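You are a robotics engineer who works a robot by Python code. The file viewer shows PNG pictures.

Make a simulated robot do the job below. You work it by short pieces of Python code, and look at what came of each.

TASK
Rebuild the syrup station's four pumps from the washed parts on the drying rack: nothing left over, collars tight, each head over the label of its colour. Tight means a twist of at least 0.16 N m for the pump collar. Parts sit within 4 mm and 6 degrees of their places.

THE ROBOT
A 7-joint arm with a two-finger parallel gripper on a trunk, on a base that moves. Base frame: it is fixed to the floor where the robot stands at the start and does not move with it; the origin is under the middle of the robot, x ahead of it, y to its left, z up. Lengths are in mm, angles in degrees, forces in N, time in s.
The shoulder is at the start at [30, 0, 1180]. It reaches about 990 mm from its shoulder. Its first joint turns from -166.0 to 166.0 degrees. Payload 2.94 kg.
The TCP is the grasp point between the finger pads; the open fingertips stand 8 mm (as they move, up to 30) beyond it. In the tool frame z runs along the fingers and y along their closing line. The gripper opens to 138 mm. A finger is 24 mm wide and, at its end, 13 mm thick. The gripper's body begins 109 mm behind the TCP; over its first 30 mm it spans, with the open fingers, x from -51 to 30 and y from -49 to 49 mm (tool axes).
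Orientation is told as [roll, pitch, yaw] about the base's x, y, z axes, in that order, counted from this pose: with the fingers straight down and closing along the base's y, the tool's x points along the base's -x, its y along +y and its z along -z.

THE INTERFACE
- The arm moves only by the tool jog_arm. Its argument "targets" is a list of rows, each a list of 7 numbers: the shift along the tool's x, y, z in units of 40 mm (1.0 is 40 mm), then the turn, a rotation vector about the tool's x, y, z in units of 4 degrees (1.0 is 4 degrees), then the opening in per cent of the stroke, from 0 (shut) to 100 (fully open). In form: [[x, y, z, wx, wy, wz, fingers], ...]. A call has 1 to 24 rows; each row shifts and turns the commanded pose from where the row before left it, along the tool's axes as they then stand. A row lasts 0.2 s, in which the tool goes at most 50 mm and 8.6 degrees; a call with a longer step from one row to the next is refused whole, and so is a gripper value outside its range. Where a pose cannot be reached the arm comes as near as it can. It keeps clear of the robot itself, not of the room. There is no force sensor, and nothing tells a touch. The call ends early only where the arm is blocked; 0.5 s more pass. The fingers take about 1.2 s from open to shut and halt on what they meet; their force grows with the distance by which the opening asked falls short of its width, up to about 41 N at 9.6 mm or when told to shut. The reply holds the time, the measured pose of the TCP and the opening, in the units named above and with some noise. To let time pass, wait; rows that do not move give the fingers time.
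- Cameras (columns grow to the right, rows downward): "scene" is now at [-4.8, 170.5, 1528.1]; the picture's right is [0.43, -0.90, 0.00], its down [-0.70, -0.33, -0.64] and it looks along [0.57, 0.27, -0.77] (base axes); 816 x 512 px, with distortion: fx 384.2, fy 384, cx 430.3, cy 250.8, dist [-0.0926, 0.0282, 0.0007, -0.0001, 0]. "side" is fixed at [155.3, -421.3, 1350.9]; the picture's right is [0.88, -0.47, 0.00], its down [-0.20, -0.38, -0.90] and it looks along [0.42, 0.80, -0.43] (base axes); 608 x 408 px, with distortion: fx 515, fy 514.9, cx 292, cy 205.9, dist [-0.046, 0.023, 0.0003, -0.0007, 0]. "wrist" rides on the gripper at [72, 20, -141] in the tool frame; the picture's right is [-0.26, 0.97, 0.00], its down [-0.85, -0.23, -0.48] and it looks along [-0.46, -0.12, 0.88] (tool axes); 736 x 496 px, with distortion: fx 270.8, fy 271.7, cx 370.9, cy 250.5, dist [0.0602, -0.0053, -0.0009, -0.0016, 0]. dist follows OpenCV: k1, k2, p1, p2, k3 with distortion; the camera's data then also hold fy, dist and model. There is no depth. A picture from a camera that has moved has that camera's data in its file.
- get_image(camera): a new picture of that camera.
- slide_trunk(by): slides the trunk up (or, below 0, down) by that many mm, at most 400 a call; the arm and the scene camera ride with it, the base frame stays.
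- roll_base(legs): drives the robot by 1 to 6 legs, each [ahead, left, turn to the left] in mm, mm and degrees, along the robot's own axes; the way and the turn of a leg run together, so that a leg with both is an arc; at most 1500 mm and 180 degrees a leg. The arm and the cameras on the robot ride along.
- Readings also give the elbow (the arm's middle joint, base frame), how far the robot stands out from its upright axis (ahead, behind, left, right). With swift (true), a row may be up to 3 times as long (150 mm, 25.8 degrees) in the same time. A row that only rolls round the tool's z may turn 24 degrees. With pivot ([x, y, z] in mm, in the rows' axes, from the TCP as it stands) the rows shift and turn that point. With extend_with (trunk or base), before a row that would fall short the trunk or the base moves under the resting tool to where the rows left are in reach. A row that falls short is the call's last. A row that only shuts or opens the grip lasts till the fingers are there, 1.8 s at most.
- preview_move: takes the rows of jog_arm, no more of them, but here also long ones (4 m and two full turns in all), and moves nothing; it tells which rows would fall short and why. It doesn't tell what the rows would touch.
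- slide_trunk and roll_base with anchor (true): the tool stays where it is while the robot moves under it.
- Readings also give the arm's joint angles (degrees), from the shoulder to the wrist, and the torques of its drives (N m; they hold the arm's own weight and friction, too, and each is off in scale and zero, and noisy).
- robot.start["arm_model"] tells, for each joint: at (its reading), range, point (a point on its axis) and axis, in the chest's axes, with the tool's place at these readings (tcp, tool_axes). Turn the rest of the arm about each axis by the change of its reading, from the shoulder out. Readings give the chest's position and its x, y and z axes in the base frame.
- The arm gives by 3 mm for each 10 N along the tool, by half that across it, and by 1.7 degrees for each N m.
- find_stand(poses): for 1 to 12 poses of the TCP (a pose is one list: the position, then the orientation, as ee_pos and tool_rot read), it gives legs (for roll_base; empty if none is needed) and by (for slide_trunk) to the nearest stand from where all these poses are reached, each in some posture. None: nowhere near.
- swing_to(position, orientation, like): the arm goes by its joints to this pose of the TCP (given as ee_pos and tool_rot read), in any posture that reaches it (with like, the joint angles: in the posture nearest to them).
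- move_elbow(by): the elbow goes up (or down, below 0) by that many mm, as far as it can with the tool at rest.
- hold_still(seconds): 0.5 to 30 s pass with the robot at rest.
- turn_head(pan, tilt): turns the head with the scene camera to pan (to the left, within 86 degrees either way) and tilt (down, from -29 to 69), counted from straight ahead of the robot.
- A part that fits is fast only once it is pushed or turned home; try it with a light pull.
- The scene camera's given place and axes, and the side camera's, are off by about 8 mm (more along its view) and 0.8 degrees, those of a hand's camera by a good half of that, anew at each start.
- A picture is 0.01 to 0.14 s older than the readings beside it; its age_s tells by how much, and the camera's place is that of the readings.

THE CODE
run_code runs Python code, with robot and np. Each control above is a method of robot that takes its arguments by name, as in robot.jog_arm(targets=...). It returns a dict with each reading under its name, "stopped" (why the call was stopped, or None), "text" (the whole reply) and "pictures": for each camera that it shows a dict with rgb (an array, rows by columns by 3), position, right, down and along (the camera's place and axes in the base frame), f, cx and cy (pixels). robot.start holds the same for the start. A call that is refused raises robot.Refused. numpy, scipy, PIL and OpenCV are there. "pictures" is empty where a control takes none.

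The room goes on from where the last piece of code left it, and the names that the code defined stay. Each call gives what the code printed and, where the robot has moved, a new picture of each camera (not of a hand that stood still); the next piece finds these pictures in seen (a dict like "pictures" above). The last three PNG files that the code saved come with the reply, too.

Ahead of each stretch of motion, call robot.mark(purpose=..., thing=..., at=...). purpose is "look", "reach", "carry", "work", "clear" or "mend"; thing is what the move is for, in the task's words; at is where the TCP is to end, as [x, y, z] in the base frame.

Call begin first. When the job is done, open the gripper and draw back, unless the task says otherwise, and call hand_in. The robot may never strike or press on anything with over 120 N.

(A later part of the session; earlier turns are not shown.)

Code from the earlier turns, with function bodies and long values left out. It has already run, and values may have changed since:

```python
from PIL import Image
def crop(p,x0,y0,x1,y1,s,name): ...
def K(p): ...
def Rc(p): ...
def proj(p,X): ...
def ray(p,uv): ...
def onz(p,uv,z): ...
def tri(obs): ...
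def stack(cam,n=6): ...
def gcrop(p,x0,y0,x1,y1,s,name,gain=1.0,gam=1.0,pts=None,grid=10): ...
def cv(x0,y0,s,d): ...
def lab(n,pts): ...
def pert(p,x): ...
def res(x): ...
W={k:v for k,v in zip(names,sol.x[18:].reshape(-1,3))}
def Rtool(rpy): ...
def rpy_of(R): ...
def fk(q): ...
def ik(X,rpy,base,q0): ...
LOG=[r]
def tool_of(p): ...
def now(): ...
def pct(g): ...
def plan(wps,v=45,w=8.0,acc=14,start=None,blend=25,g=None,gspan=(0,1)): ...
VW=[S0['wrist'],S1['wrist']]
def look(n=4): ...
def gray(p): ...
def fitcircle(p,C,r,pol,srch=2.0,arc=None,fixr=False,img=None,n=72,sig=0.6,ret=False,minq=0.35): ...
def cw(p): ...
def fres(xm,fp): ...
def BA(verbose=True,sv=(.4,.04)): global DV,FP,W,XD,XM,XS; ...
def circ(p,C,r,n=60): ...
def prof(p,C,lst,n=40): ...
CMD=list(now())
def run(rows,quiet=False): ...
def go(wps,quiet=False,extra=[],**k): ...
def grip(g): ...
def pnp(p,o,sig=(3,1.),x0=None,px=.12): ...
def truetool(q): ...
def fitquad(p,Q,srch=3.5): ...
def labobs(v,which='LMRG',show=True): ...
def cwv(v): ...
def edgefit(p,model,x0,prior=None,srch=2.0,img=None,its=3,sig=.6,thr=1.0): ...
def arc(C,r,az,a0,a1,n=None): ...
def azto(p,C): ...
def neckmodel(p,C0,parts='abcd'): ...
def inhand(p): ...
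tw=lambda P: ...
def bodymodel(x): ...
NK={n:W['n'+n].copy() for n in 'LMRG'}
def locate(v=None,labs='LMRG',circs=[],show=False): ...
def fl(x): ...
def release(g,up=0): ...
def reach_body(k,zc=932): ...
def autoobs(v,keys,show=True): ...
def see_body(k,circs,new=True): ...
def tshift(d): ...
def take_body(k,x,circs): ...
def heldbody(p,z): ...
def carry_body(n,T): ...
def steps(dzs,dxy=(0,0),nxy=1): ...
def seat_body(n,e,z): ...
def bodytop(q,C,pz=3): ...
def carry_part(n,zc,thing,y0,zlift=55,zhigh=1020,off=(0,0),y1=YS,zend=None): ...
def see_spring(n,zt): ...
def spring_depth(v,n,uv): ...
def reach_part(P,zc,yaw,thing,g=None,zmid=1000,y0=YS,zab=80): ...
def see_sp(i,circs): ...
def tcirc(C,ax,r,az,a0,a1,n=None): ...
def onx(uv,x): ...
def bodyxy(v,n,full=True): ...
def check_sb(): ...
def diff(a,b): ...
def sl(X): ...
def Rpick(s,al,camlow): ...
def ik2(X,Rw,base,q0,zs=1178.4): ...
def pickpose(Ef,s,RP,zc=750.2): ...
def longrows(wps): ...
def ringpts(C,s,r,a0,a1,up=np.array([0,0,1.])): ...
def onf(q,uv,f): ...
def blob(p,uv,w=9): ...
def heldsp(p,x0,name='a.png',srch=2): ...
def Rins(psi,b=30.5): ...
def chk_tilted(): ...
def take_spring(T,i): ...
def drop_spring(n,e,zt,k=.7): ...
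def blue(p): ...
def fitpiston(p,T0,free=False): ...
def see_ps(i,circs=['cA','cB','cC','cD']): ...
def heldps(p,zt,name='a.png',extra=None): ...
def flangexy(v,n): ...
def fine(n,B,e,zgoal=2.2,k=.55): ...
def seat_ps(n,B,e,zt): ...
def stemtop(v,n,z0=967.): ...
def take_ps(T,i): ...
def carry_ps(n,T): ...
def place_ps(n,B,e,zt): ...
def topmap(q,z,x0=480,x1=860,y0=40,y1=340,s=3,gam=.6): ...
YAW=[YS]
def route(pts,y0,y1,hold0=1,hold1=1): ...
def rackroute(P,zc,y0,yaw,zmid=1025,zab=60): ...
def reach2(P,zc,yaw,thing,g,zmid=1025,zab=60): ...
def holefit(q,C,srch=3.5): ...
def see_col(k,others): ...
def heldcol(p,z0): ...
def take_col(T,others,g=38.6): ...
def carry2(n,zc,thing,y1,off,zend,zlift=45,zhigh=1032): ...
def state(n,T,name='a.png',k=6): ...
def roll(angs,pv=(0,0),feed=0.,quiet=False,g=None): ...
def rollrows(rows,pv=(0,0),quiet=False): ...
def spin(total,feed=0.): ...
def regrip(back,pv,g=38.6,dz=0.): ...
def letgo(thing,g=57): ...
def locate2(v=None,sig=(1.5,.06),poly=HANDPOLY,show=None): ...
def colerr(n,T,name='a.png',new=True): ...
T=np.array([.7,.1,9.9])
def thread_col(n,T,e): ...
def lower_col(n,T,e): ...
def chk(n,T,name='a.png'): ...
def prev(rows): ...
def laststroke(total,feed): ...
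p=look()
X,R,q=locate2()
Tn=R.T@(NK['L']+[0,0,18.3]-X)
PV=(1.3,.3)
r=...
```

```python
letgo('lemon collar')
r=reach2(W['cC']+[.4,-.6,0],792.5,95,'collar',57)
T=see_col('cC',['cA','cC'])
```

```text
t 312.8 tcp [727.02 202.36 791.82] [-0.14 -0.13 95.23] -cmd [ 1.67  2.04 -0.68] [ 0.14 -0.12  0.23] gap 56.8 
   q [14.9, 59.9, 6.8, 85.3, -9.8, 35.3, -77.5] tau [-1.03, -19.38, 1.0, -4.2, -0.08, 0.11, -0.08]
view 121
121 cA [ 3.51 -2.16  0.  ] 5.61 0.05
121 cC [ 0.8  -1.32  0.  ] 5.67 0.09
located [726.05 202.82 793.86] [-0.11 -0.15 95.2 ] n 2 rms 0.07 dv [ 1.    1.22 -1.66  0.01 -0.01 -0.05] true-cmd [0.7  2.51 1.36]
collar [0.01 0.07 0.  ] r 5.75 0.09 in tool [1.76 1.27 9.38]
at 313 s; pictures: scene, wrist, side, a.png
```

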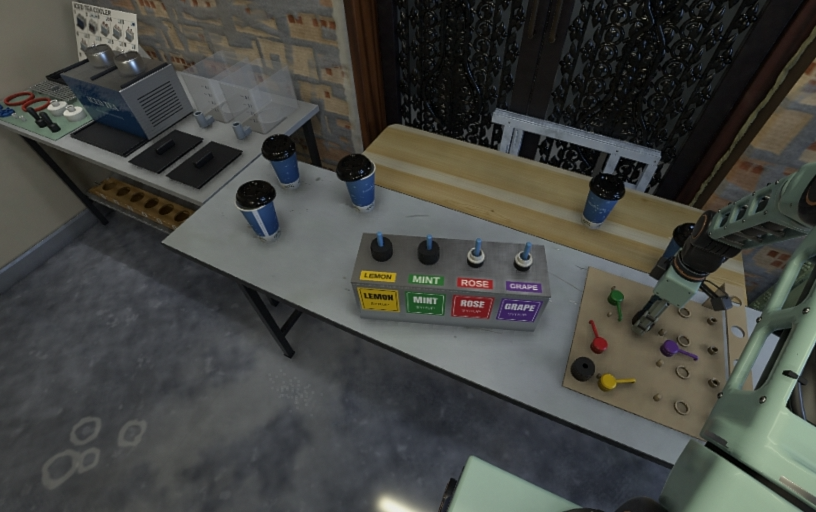

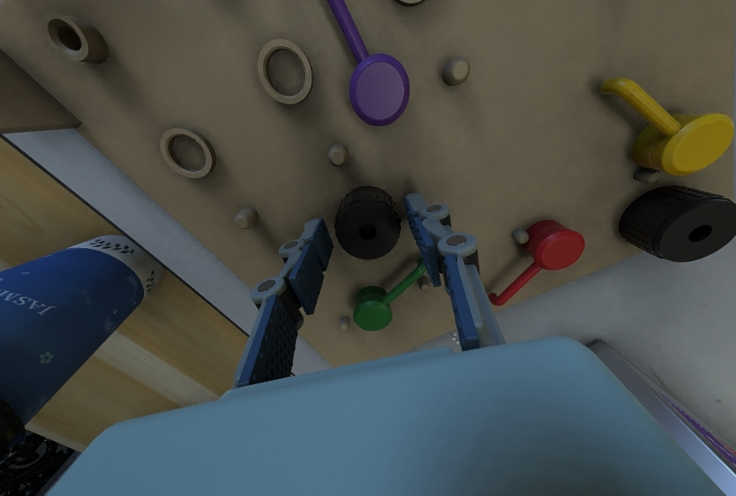

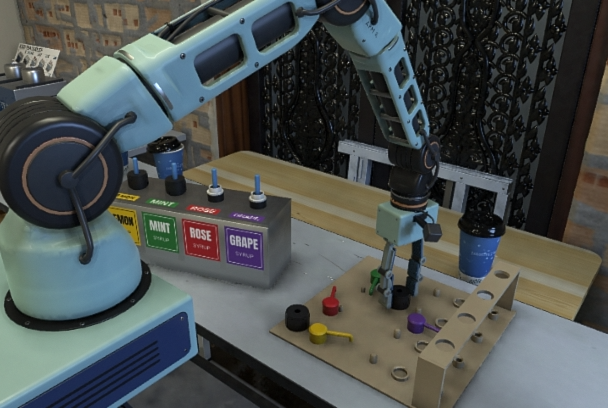

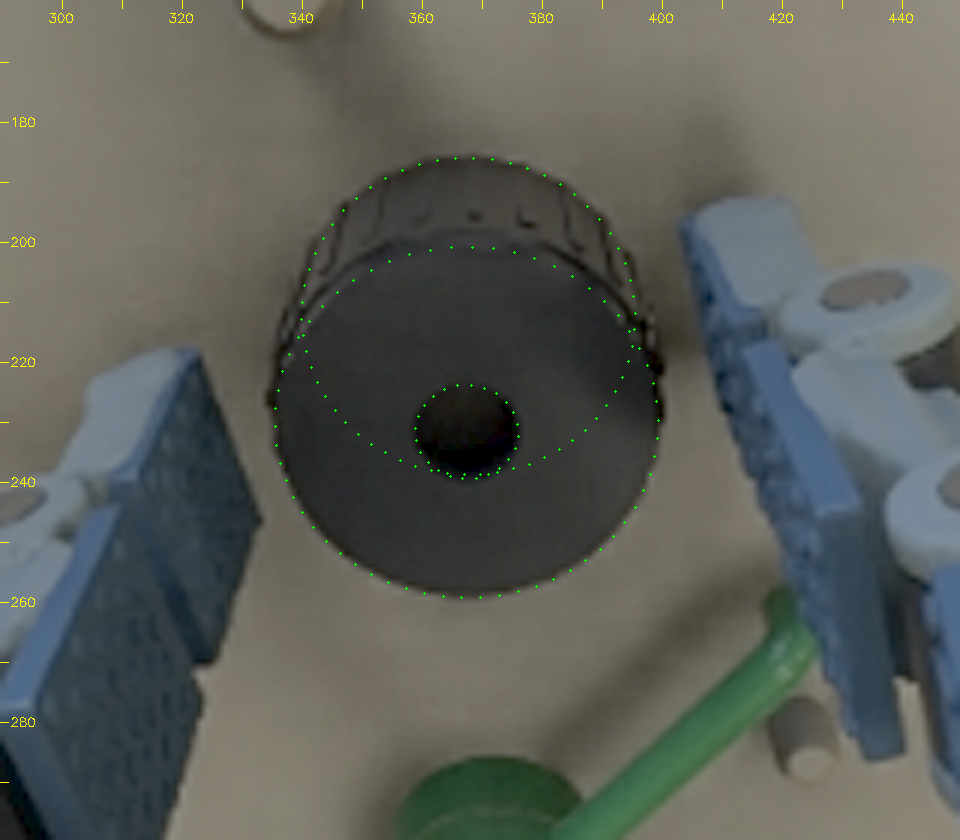

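```python
T,g=take_col(T*[1.3,1,1],['cA'])
if 41<g<44:
    r=carry2('R',1002,'collar onto the rose pump',235,T,941);print(r["joints allow a turn about the tool's z of"])
    e=colerr('R',T,'b.png')
```

```text
t 313.4 tcp [726.22 198.71 792.74] [-0.13 -0.23 95.28] -cmd [ 1.56 -0.17  0.14] [ 0.24 -0.11  0.28] gap 42.1 
   q [15.2, 59.8, 6.8, 85.6, -9.9, 35.1, -77.7] tau [-1.04, -19.01, 1.07, -4.56, -0.01, 0.28, -0.1]
view 122
located [726.2  200.11 793.75] [-0.12 -0.24 95.27] n 1 rms 0.02 dv [ 0.26  1.66 -0.23  0.01 -0.   -0.01] true-cmd [1.54 1.23 1.15]
held collar [0.12 0.18 7.45] 0.2
z0 9.25
t 318.6 tcp [ 486.74  521.6  1001.18] [  -0.13    0.53 -124.85] -cmd [-0.49 -2.26 -0.82] [ 0.51 -0.2   0.15] gap 42.1 
   q [-1.8, 40.9, 44.4, 95.2, -32.9, 57.1, -156.7] tau [-0.77, -15.4, 4.51, -5.27, -0.02, 0.15, -0.1]
[360.0, -30.0]
view 123
located [ 485.05  521.31 1001.67] [  -0.12    0.52 -124.84] n 96 med 0.1 dv [-0.89  1.51  0.26  0.01 -0.01  0.  ] true-cmd [-2.18 -2.54 -0.33]
hole - stem top [-1.05 -2.18 29.02] flange - neck [-0.1  -0.13] 0.1
at 319 s; pictures: scene, wrist, side, a.png, b.png
```

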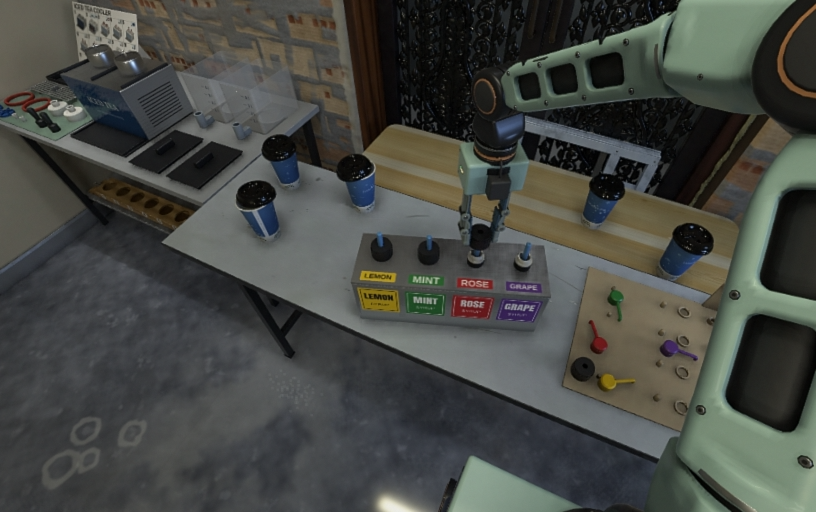

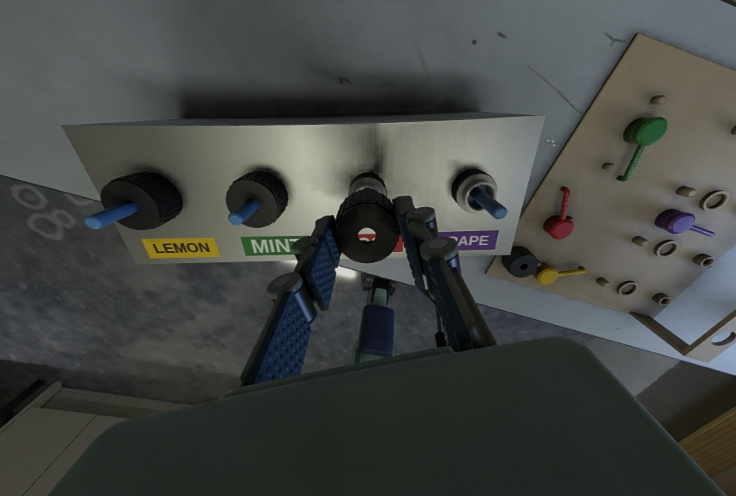

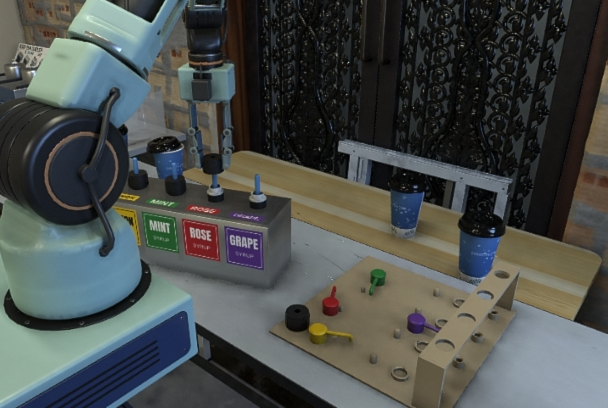

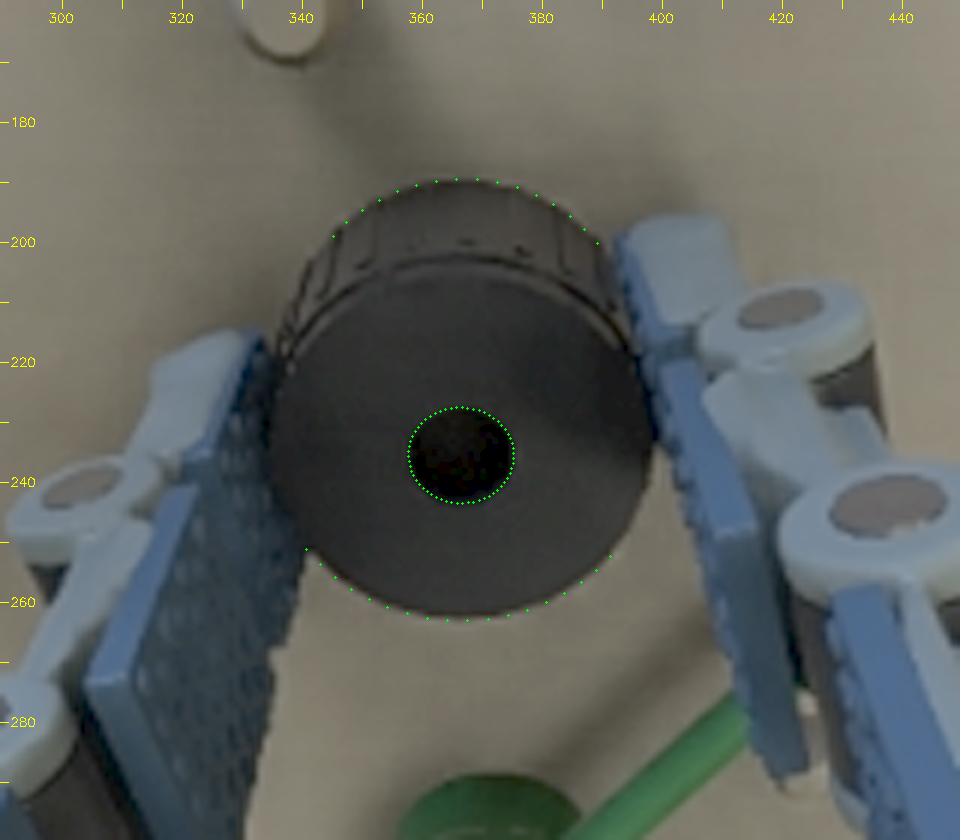

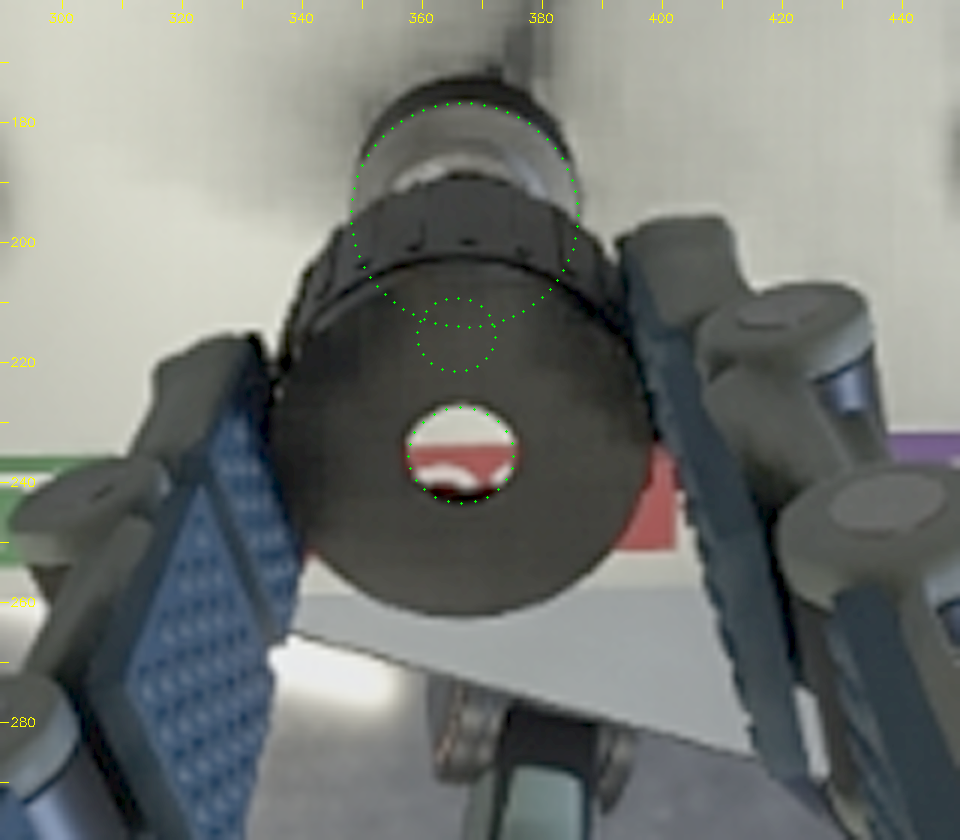

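```python
T=np.array([-.15,.1,8.05]);e=colerr('R',T,'b.png',new=False)
ok,e=thread_col('R',T,e);print(ok)
```

```text
located [ 485.05  521.31 1001.67] [  -0.12    0.52 -124.84] n 96 med 0.1 dv [-0.89  1.51  0.26  0.01 -0.01  0.  ] true-cmd [-2.18 -2.54 -0.33]
hole - stem top [-1.27 -2.35 28.42] flange - neck [-0.1  -0.13] 0.1
view 124
located [484.88 523.14 979.77] [   0.24    0.37 -124.81] n 99 med 0.09 dv [-0.29  0.36 -0.05  0.    0.01  0.01] true-cmd [-3.18 -2.24 -0.31]
hole - stem top [-1.42 -0.57  6.52] flange - neck [-0.28 -0.02] 0.13
not centred
False
at 320 s; pictures: scene, wrist, side, b.png
```

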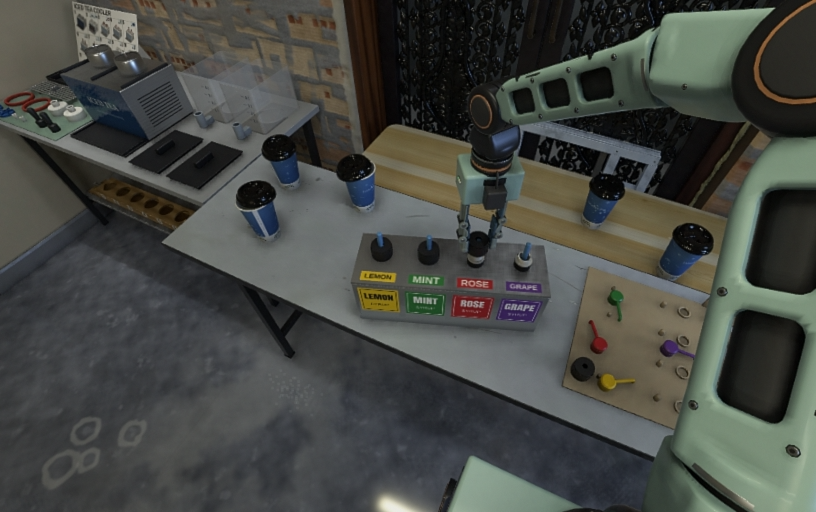

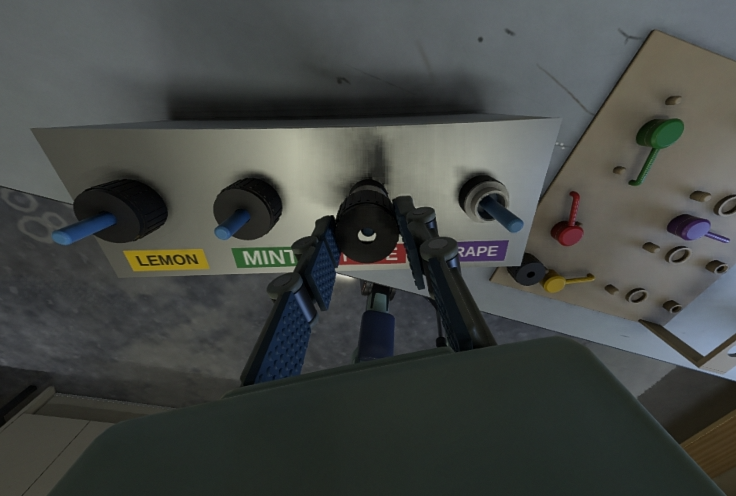

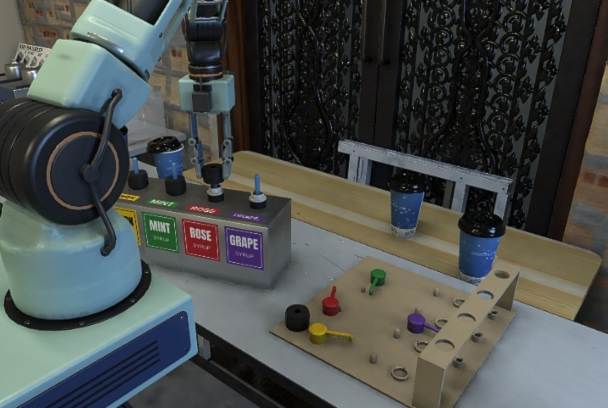

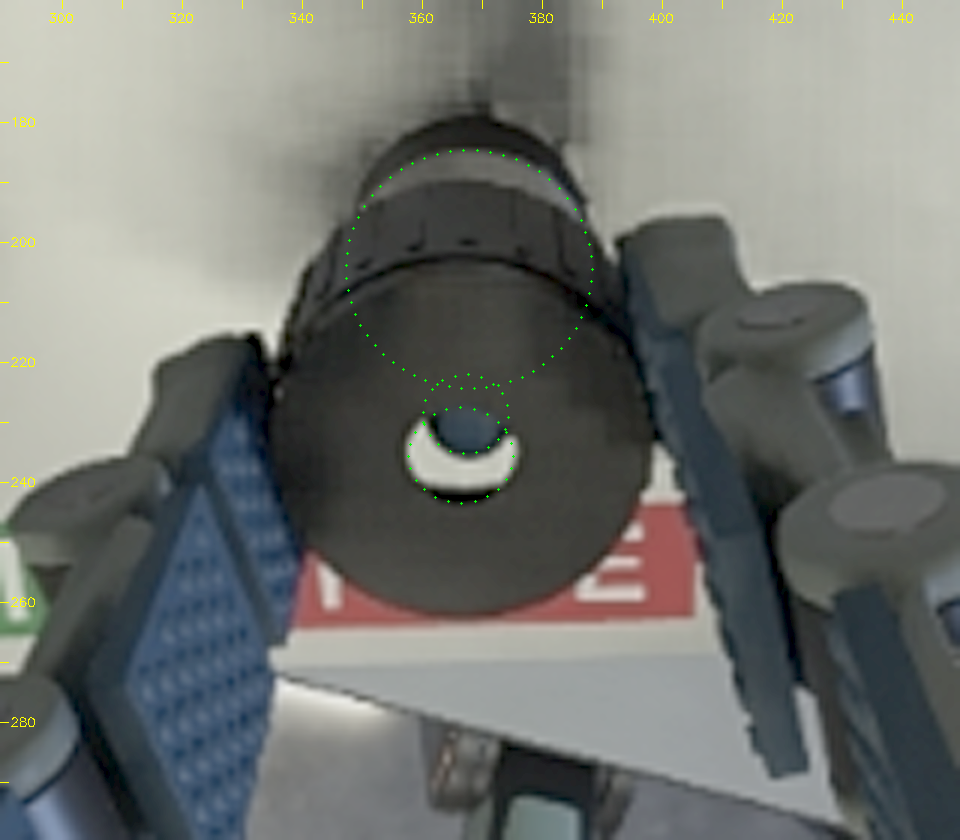

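```python
ok,e=lower_col('R',T,e*[1.35,1.35,1]);print(ok)
```

```text
t 322.3 tcp [487.07 525.09 949.99] [   0.08    0.47 -124.84] -cmd [-2.3  -0.48  1.72] [ 0.34 -0.33  0.16] gap 42.1 
   q [-4.3, 45.8, 41.0, 95.8, -36.8, 52.2, -154.2] tau [-1.25, -14.27, 4.06, -4.8, -0.22, -0.07, -0.07]
view 125
located [487.36 524.13 949.9 ] [   0.12    0.45 -124.85] n 102 med 0.1 dv [ 0.79  0.3   0.25  0.   -0.04 -0.03] true-cmd [-2.02 -1.43  1.64]
collar top - neck [ 0.95  0.9  27.15] bottom 909.85
held collar [-1.34  0.09  8.34] 0.39
True
at 322 s; pictures: scene, wrist, side, a.png
```

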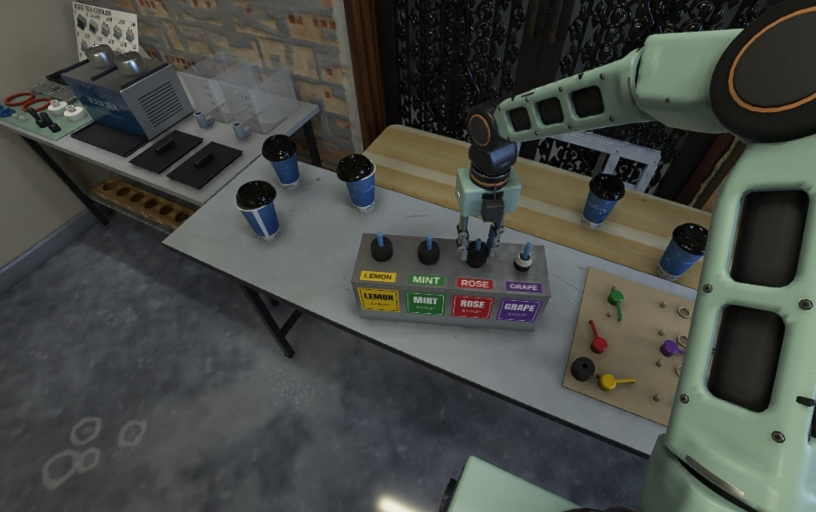

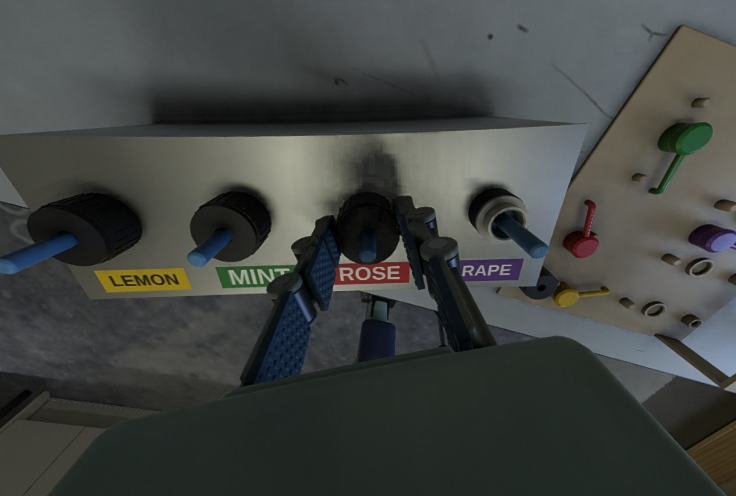

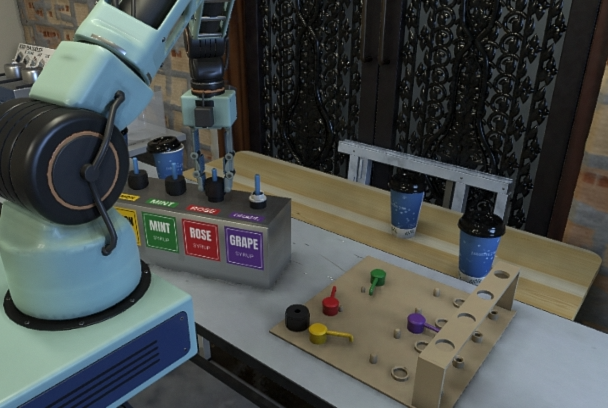

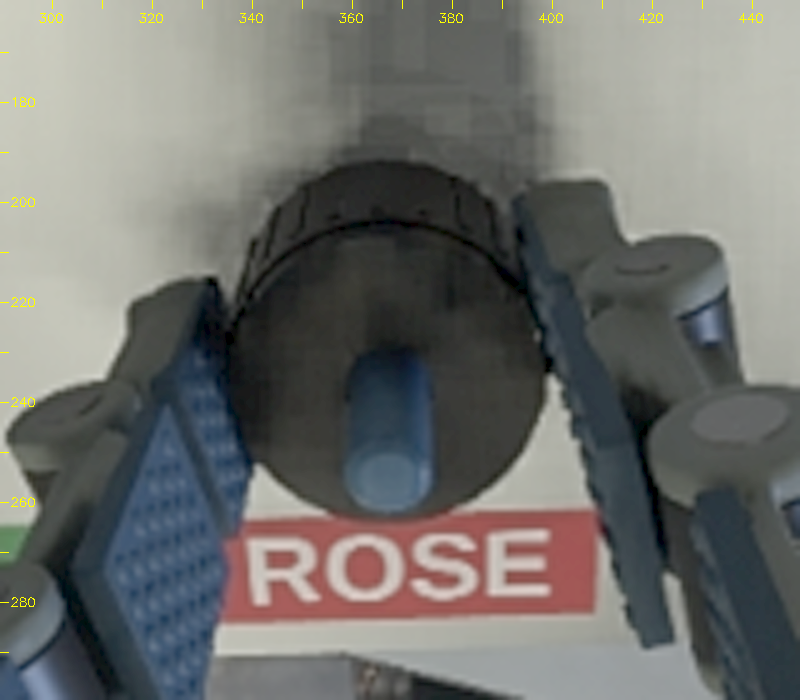

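```python
def screw(n,T,pv,name):
    robot.mark(purpose='work',thing=f'screw the {name} collar tight',at=[float(NK[n][0]),float(NK[n][1]),941.])
    t=prev(spin(366,2.2))
    if 'every row is in reach' not in t: print(t);return
    z0=LOG[-1]['X'][2]
    r=rollrows(spin(366,2.2),pv);Tn=chk(n,T,'b.png')
    if r['stopped'] or r['joint torques'][6]>.05 or z0-LOG[-1]['X'][2]<1: return r
    pv=(Tn[0],.1);r=regrip(366,pv)
    if r['stopped']: return r
    Tn=chk(n,T,'b.png');pv=(Tn[0],.1)
    r=rollrows(spin(366,3.1),pv);Tn=chk(n,T,'b.png')
    if r['stopped'] or r['joint torques'][6]>.05: return r
    pv=(Tn[0],.1);r=regrip(366,pv,g=35)
    if r['stopped']: return r
    Tn=chk(n,T,'c.png');pv=(Tn[0],.1)
    r=rollrows(laststroke(362,2.9),pv);Tn=chk(n,T);return r
r=screw('R',np.array([-1.2,.1,8.1]),(-1.2,.1),'rose')
```

```text
t 326.1 yaw -131.0 tcp [487.29 523.98 947.01] -cmd [-2.19 -1.51  0.95] [ 0.18 -0.05  0.07] gap 41.8 
   q [-63.1, 47.1, -43.2, 95.7, 39.0, 53.0, 156.8] tau [-0.83, -16.2, -5.02, -5.32, 0.05, -0.07, -0.08] [30.0, -360.0]
view 126
held collar [-1.09  0.12  7.55] 0.3
located [487.51 523.98 946.28] [  -0.08    0.21 -130.43] n 102 med 0.09 dv [-0.49 -0.42  0.56 -0.04 -0.23  0.44] true-cmd [-1.97 -1.52  0.21]
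collar top - neck [ 0.37 -0.07 23.47] bottom 906.17
t 330.9 yaw 235.0 tcp [489.73 525.62 947.03] -cmd [0.34 0.06 0.97] [ 0.28 -0.44  0.38] gap 42.6 
   q [-4.1, 46.5, 41.4, 95.7, -37.8, 52.1, -153.6] tau [0.34, -16.23, 4.11, -4.8, -0.26, 0.36, -0.14] [360.0, -30.0]
view 127
held collar [ 0.83 -0.85  9.06] 0.53
located [488.32 525.68 945.79] [   0.24    0.45 -124.71] n 100 med 0.1 dv [-0.96  0.28  1.58  0.02  0.   -0.09] true-cmd [-1.06  0.12 -0.27]
collar top - neck [ 1.33  1.57 22.98] bottom 905.68
t 334.7 yaw -131.0 tcp [488.23 522.67 941.76] -cmd [-1.1  -2.95 -1.2 ] [0.34 0.   0.17] gap 41.4 
   q [-63.3, 47.7, -43.6, 95.8, 39.9, 53.0, 156.0] tau [-1.01, -17.75, -5.49, -6.2, 0.22, -0.47, -0.06] [30.0, -360.0]
view 128
held collar [-1.03  0.17  6.45] 0.32
located [487.51 523.88 942.65] [  -0.17    0.18 -130.44] n 101 med 0.1 dv [-2.11  0.16 -0.83  0.06 -0.25  0.31] true-cmd [-1.81 -1.74 -0.31]
collar top - neck [ 0.36 -0.17 19.84] bottom 902.54
t 339.6 yaw 235.0 tcp [489.29 524.96 941.39] -cmd [ 0.06 -0.71 -1.57] [ 0.25 -0.5   0.15] gap 42.5 
   q [-4.6, 46.4, 40.5, 96.0, -37.3, 51.3, -153.7] tau [-0.69, -15.92, 4.65, -4.85, 0.02, 0.16, -0.12] [360.0, -30.0]
view 129
held collar [-2.29 -1.97 12.84] 0.53
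located [487.65 524.7  942.08] [   0.19    0.4  -124.82] n 103 med 0.1 dv [-0.76  1.25  0.05  0.11  0.03  0.05] true-cmd [-1.58 -0.97 -0.88]
collar top - neck [ 0.65  0.59 19.27] bottom 901.97
t 344.2 yaw -127.0 tcp [486.85 523.58 939.77] -cmd [-2.44 -2.05 -0.29] [0.09 0.04 1.45] gap 41.9 
   q [-62.8, 47.8, -42.7, 95.7, 39.6, 52.4, 151.1] tau [0.35, -16.06, -6.31, -5.01, 0.29, -0.48, 0.51] [30.0, -360.0]
view 130
held collar [-0.72  0.13  6.2 ] 0.31
located [487.18 523.91 939.16] [  -0.09    0.17 -125.24] n 103 med 0.1 dv [-0.36 -0.37  0.33 -0.12 -0.12  0.29] true-cmd [-2.12 -1.73 -0.9 ]
collar top - neck [ 0.12 -0.21 16.36] bottom 899.06
at 344 s; pictures: scene, wrist, side, b.png, c.png, a.png
```

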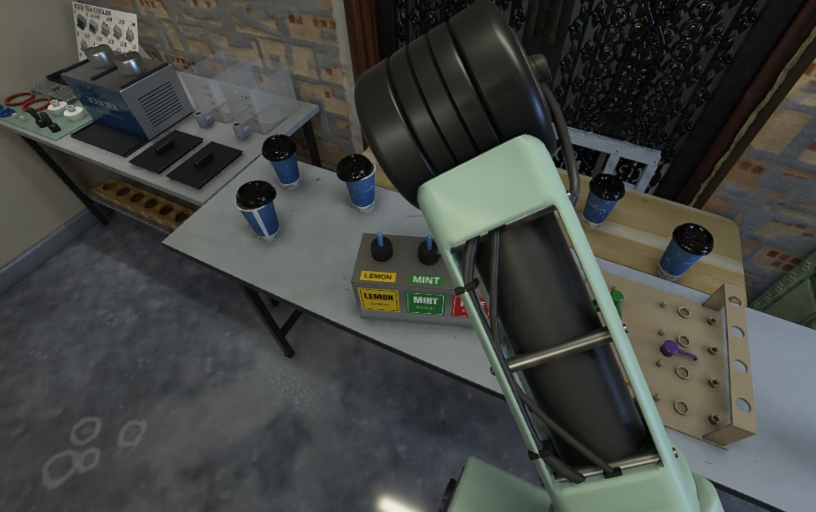

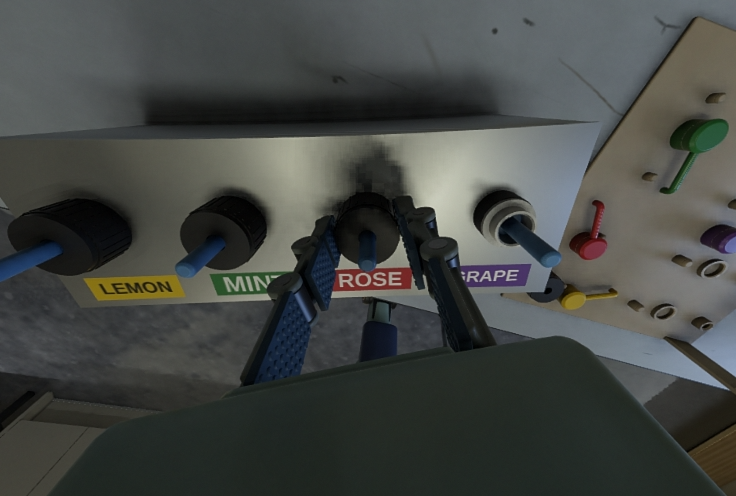

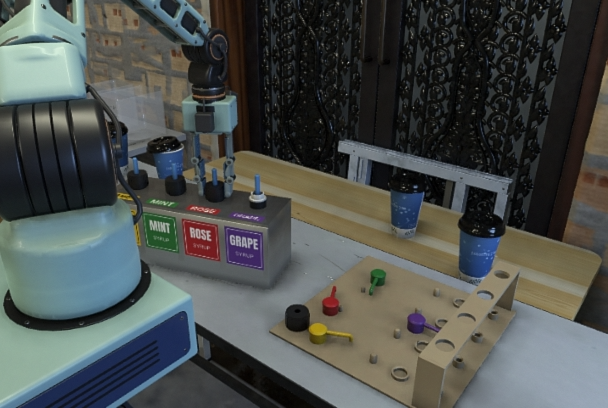

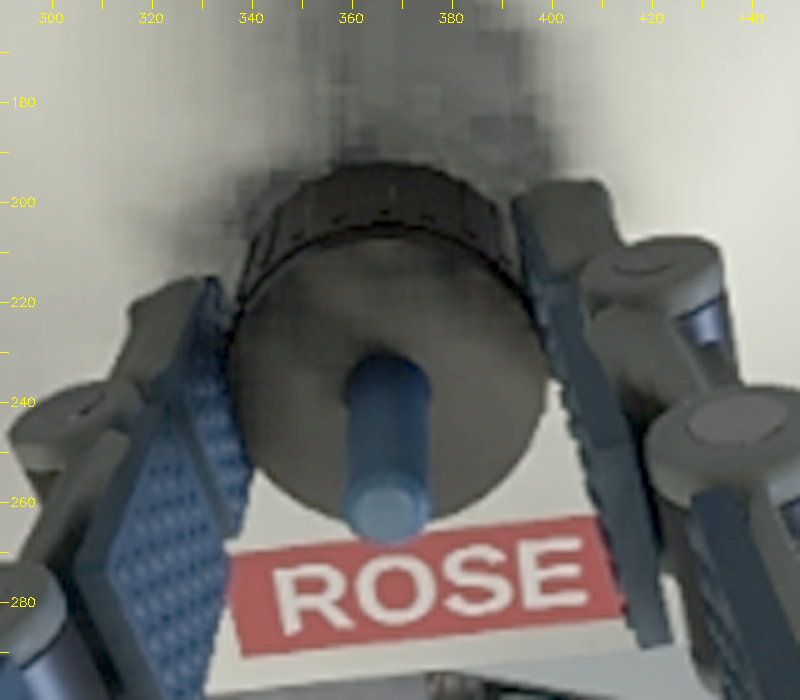

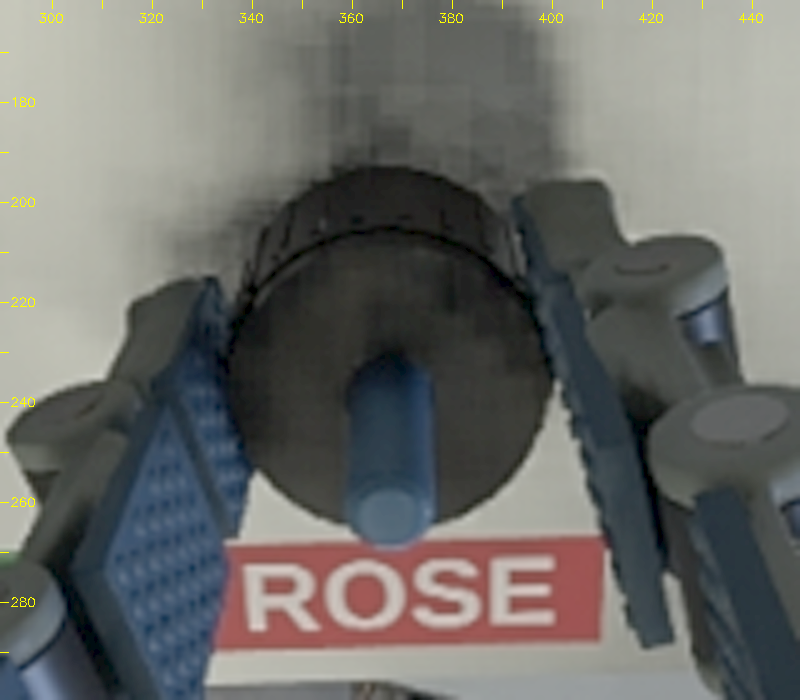

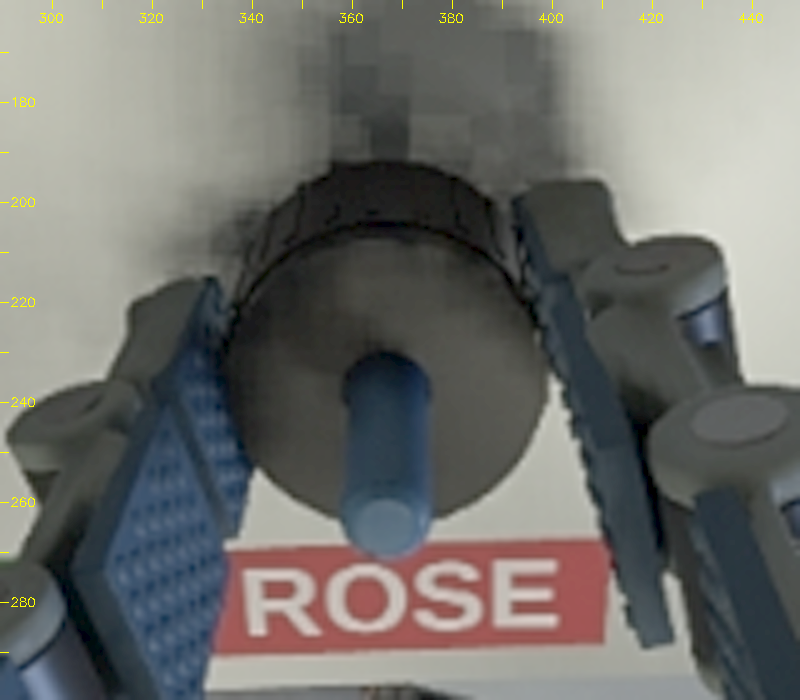

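```python
def rackroute2(P,zc,y0,yaw,zmid=1025,zab=50,hold0=0):
    c=CMD[0]; d=np.array(P[:2])-c[:2]; f=np.clip((c[1]-370)/(c[1]-P[1]),.15,.8); m=c[:2]+d*f
    return route([[c[0],c[1],zmid],[m[0],m[1],zmid],[P[0],P[1],zc+zab],[P[0],P[1],zc]],y0,yaw,hold0=hold0)
P=W['cA']+[0,-.8,0];wp=rackroute2(P,792.5,YAW[0],80)
for w_ in wp: print(np.round(w_[0]),round(w_[1]))
t=robot.preview_move(targets=longrows(wp))['text'];print(t)
if 'every row is in reach' in t:
    letgo('rose collar')
    robot.mark(purpose='reach',thing='collar',at=[float(P[0]),float(P[1]),792.5])
    r=go(wp,v=46,w=8.3,acc=8,blend=30);YAW[0]=80
    T=see_col('cA',[])
```

```text
[ 489.  526. 1025.] -89
[ 509.  370. 1025.] -20
[525. 238. 842.] 80
[525. 238. 792.] 80
every row is in reach
t 351.7 tcp [525.39 236.9  791.57] [-0.41 -0.02 80.13] -cmd [ 0.38 -1.14 -0.93] [-0.05 -0.41  0.13] gap 56.2 
   q [-0.8, 46.3, 0.2, 124.8, -2.3, 8.5, -55.7] tau [-0.91, -14.45, 0.2, -0.68, -0.02, 0.15, -0.09]
view 131
collar [ 0.38 -0.77  0.  ] r 5.69 0.12 in tool [-1.14  0.25  7.1 ]
at 352 s; pictures: scene, wrist, side, a.png
```

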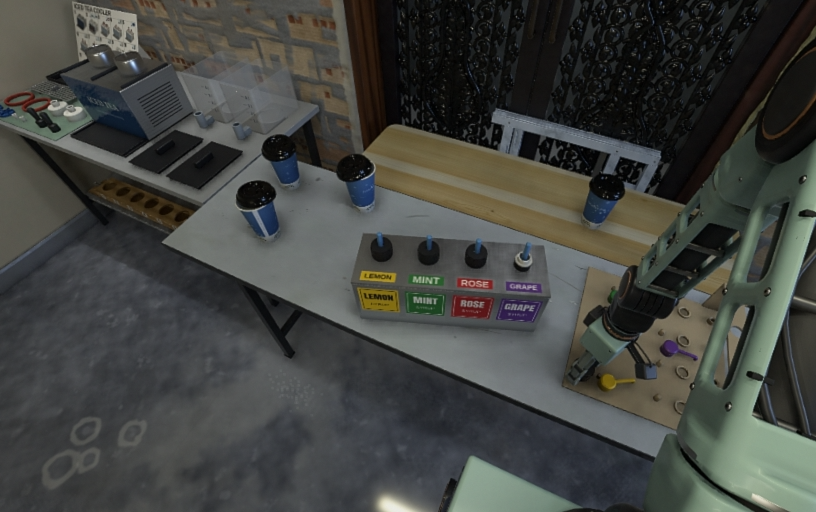

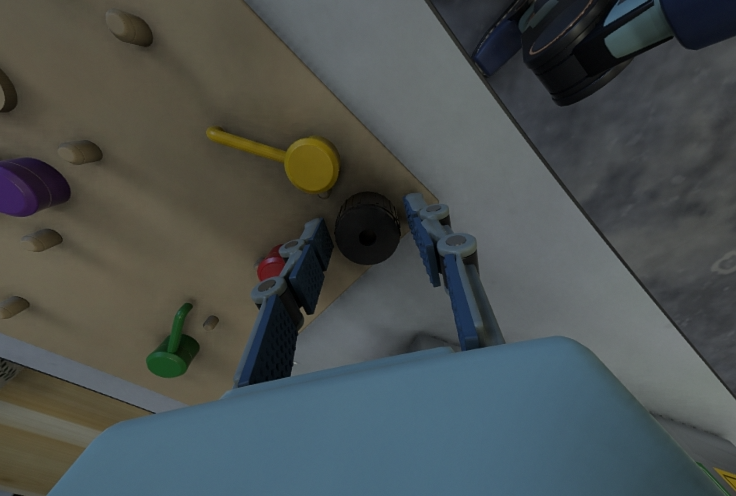

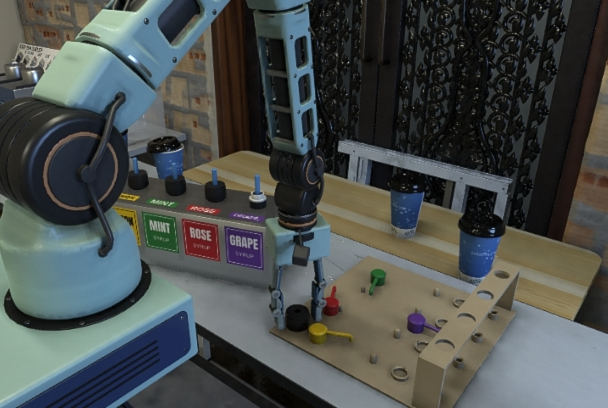

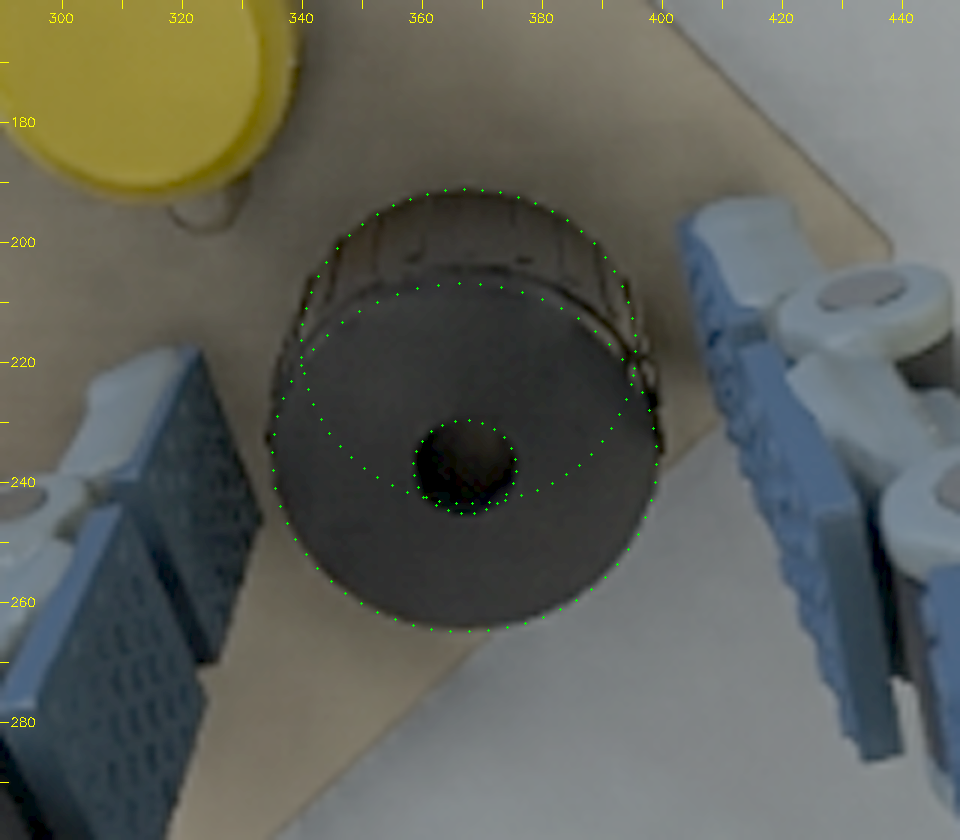

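```python
T=np.array([-1.5,.15,8.5]);T,g=take_col(T,[])
if 41<g<44:
    T=T+np.array([-.47,-.145,1])*.5
    r=carry2('G',1002,'collar onto the grape pump',225,T,941);print(r["joints allow a turn about the tool's z of"])
    e=colerr('G',T,'b.png')
```

```text
t 352.4 tcp [525.91 238.26 792.16] [-0.42 -0.08 80.14] -cmd [ 0.78 -0.67 -1.14] [ 0.01 -0.43  0.14] gap 42.9 
   q [-1.0, 46.2, 0.2, 124.6, -2.2, 8.8, -55.6] tau [-0.65, -14.2, 0.13, -0.72, -0.05, 0.15, -0.13]
view 132
held collar [0.66 0.17 7.18] 0.25
z0 9.3
t 357.7 tcp [ 547.44  450.32 1001.61] [   0.06    0.53 -134.75] -cmd [-3.29 -0.94 -0.39] [ 0.33 -0.42  0.25] gap 42.9 
   q [5.7, 36.9, 38.6, 98.2, -27.7, 54.0, -160.3] tau [-0.4, -15.04, 4.0, -5.53, 0.05, 0.26, -0.14]
[360.0, -30.0]
view 133
located [ 547.92  450.06 1001.02] [   0.07    0.54 -134.75] n 110 med 0.1 dv [ 0.45 -0.51  0.4  -0.01 -0.01  0.01] true-cmd [-2.81 -1.2  -0.98]
hole - stem top [-1.66 -0.86 28.04] flange - neck [-0.12 -0.31] 0.14
at 358 s; pictures: scene, wrist, side, a.png, b.png
```

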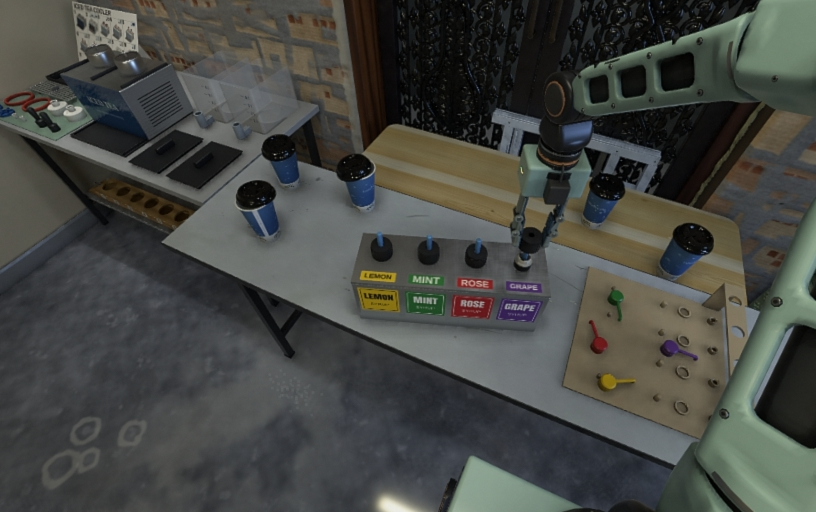

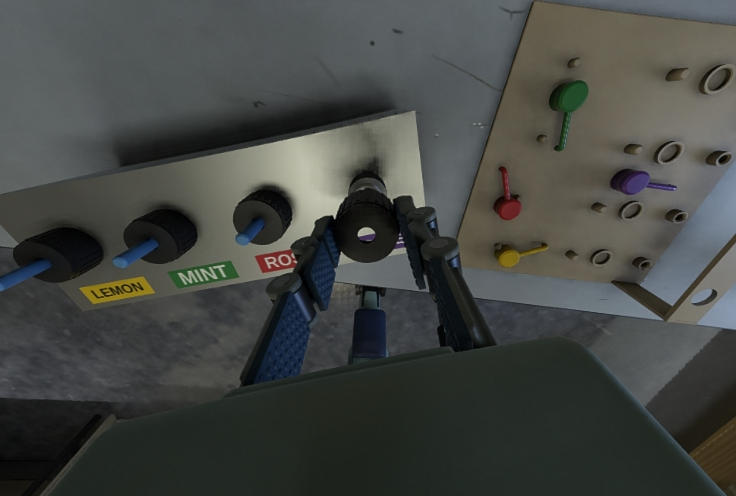

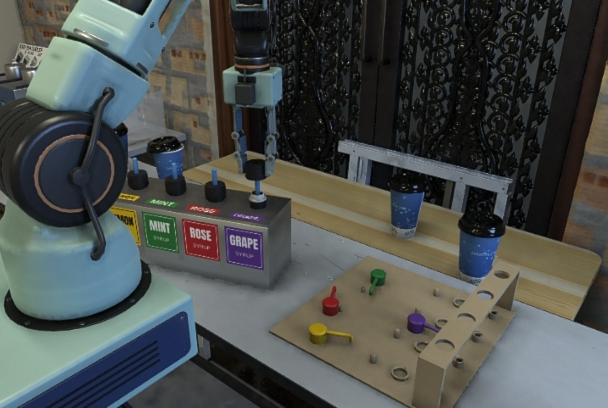

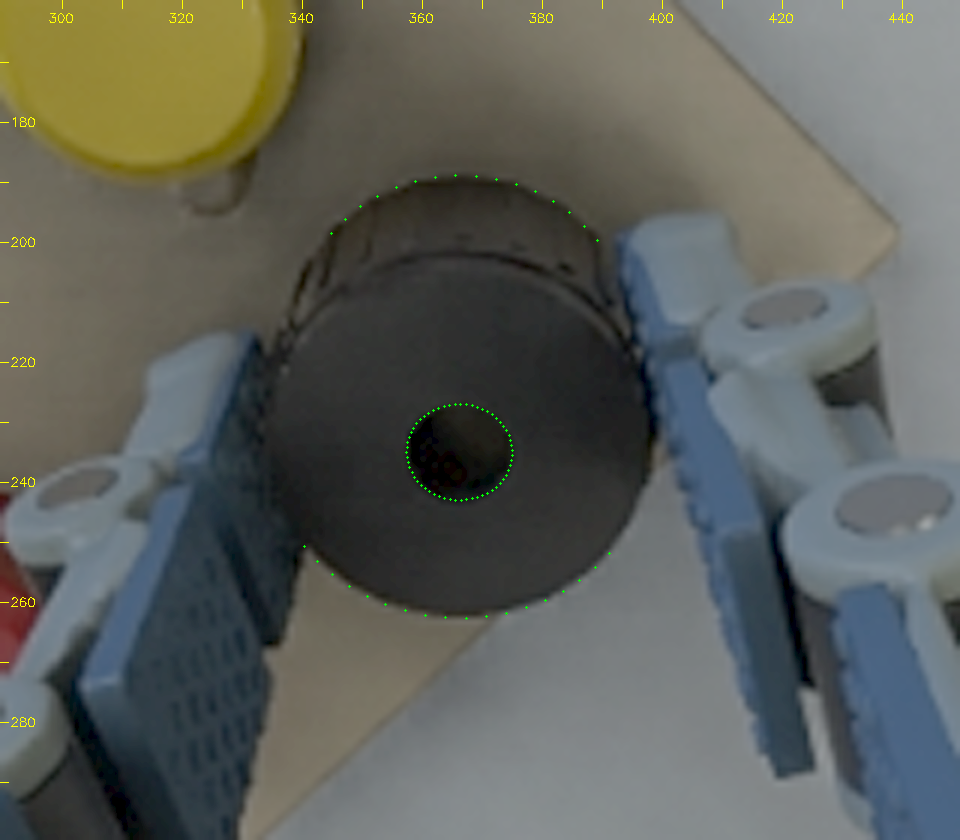

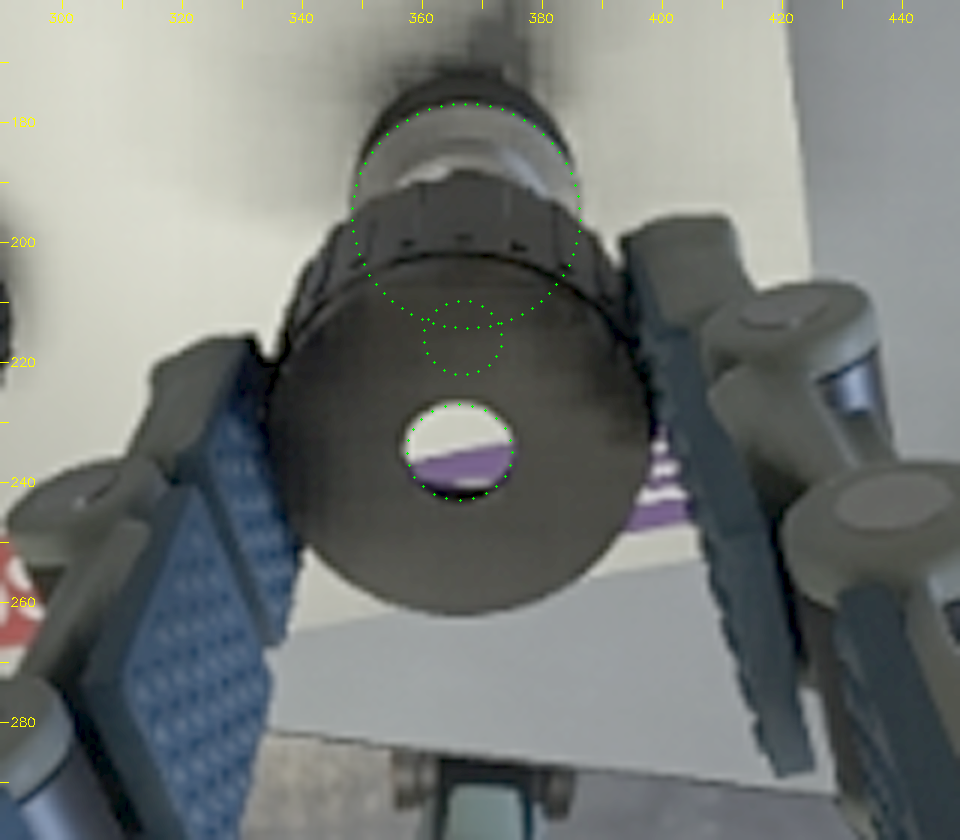

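```python
ok,e=thread_col('G',T,e);print(ok)
```

```text
view 134
located [551.15 451.71 980.37] [   0.09    0.56 -134.7 ] n 110 med 0.1 dv [-1.32  0.23  0.46 -0.    0.01  0.01] true-cmd [-0.66 -0.11 -0.09]
hole - stem top [1.57 0.79 7.39] flange - neck [ 0.2  -0.21] 0.18
not centred
False
at 359 s; pictures: scene, wrist, side, b.png
```

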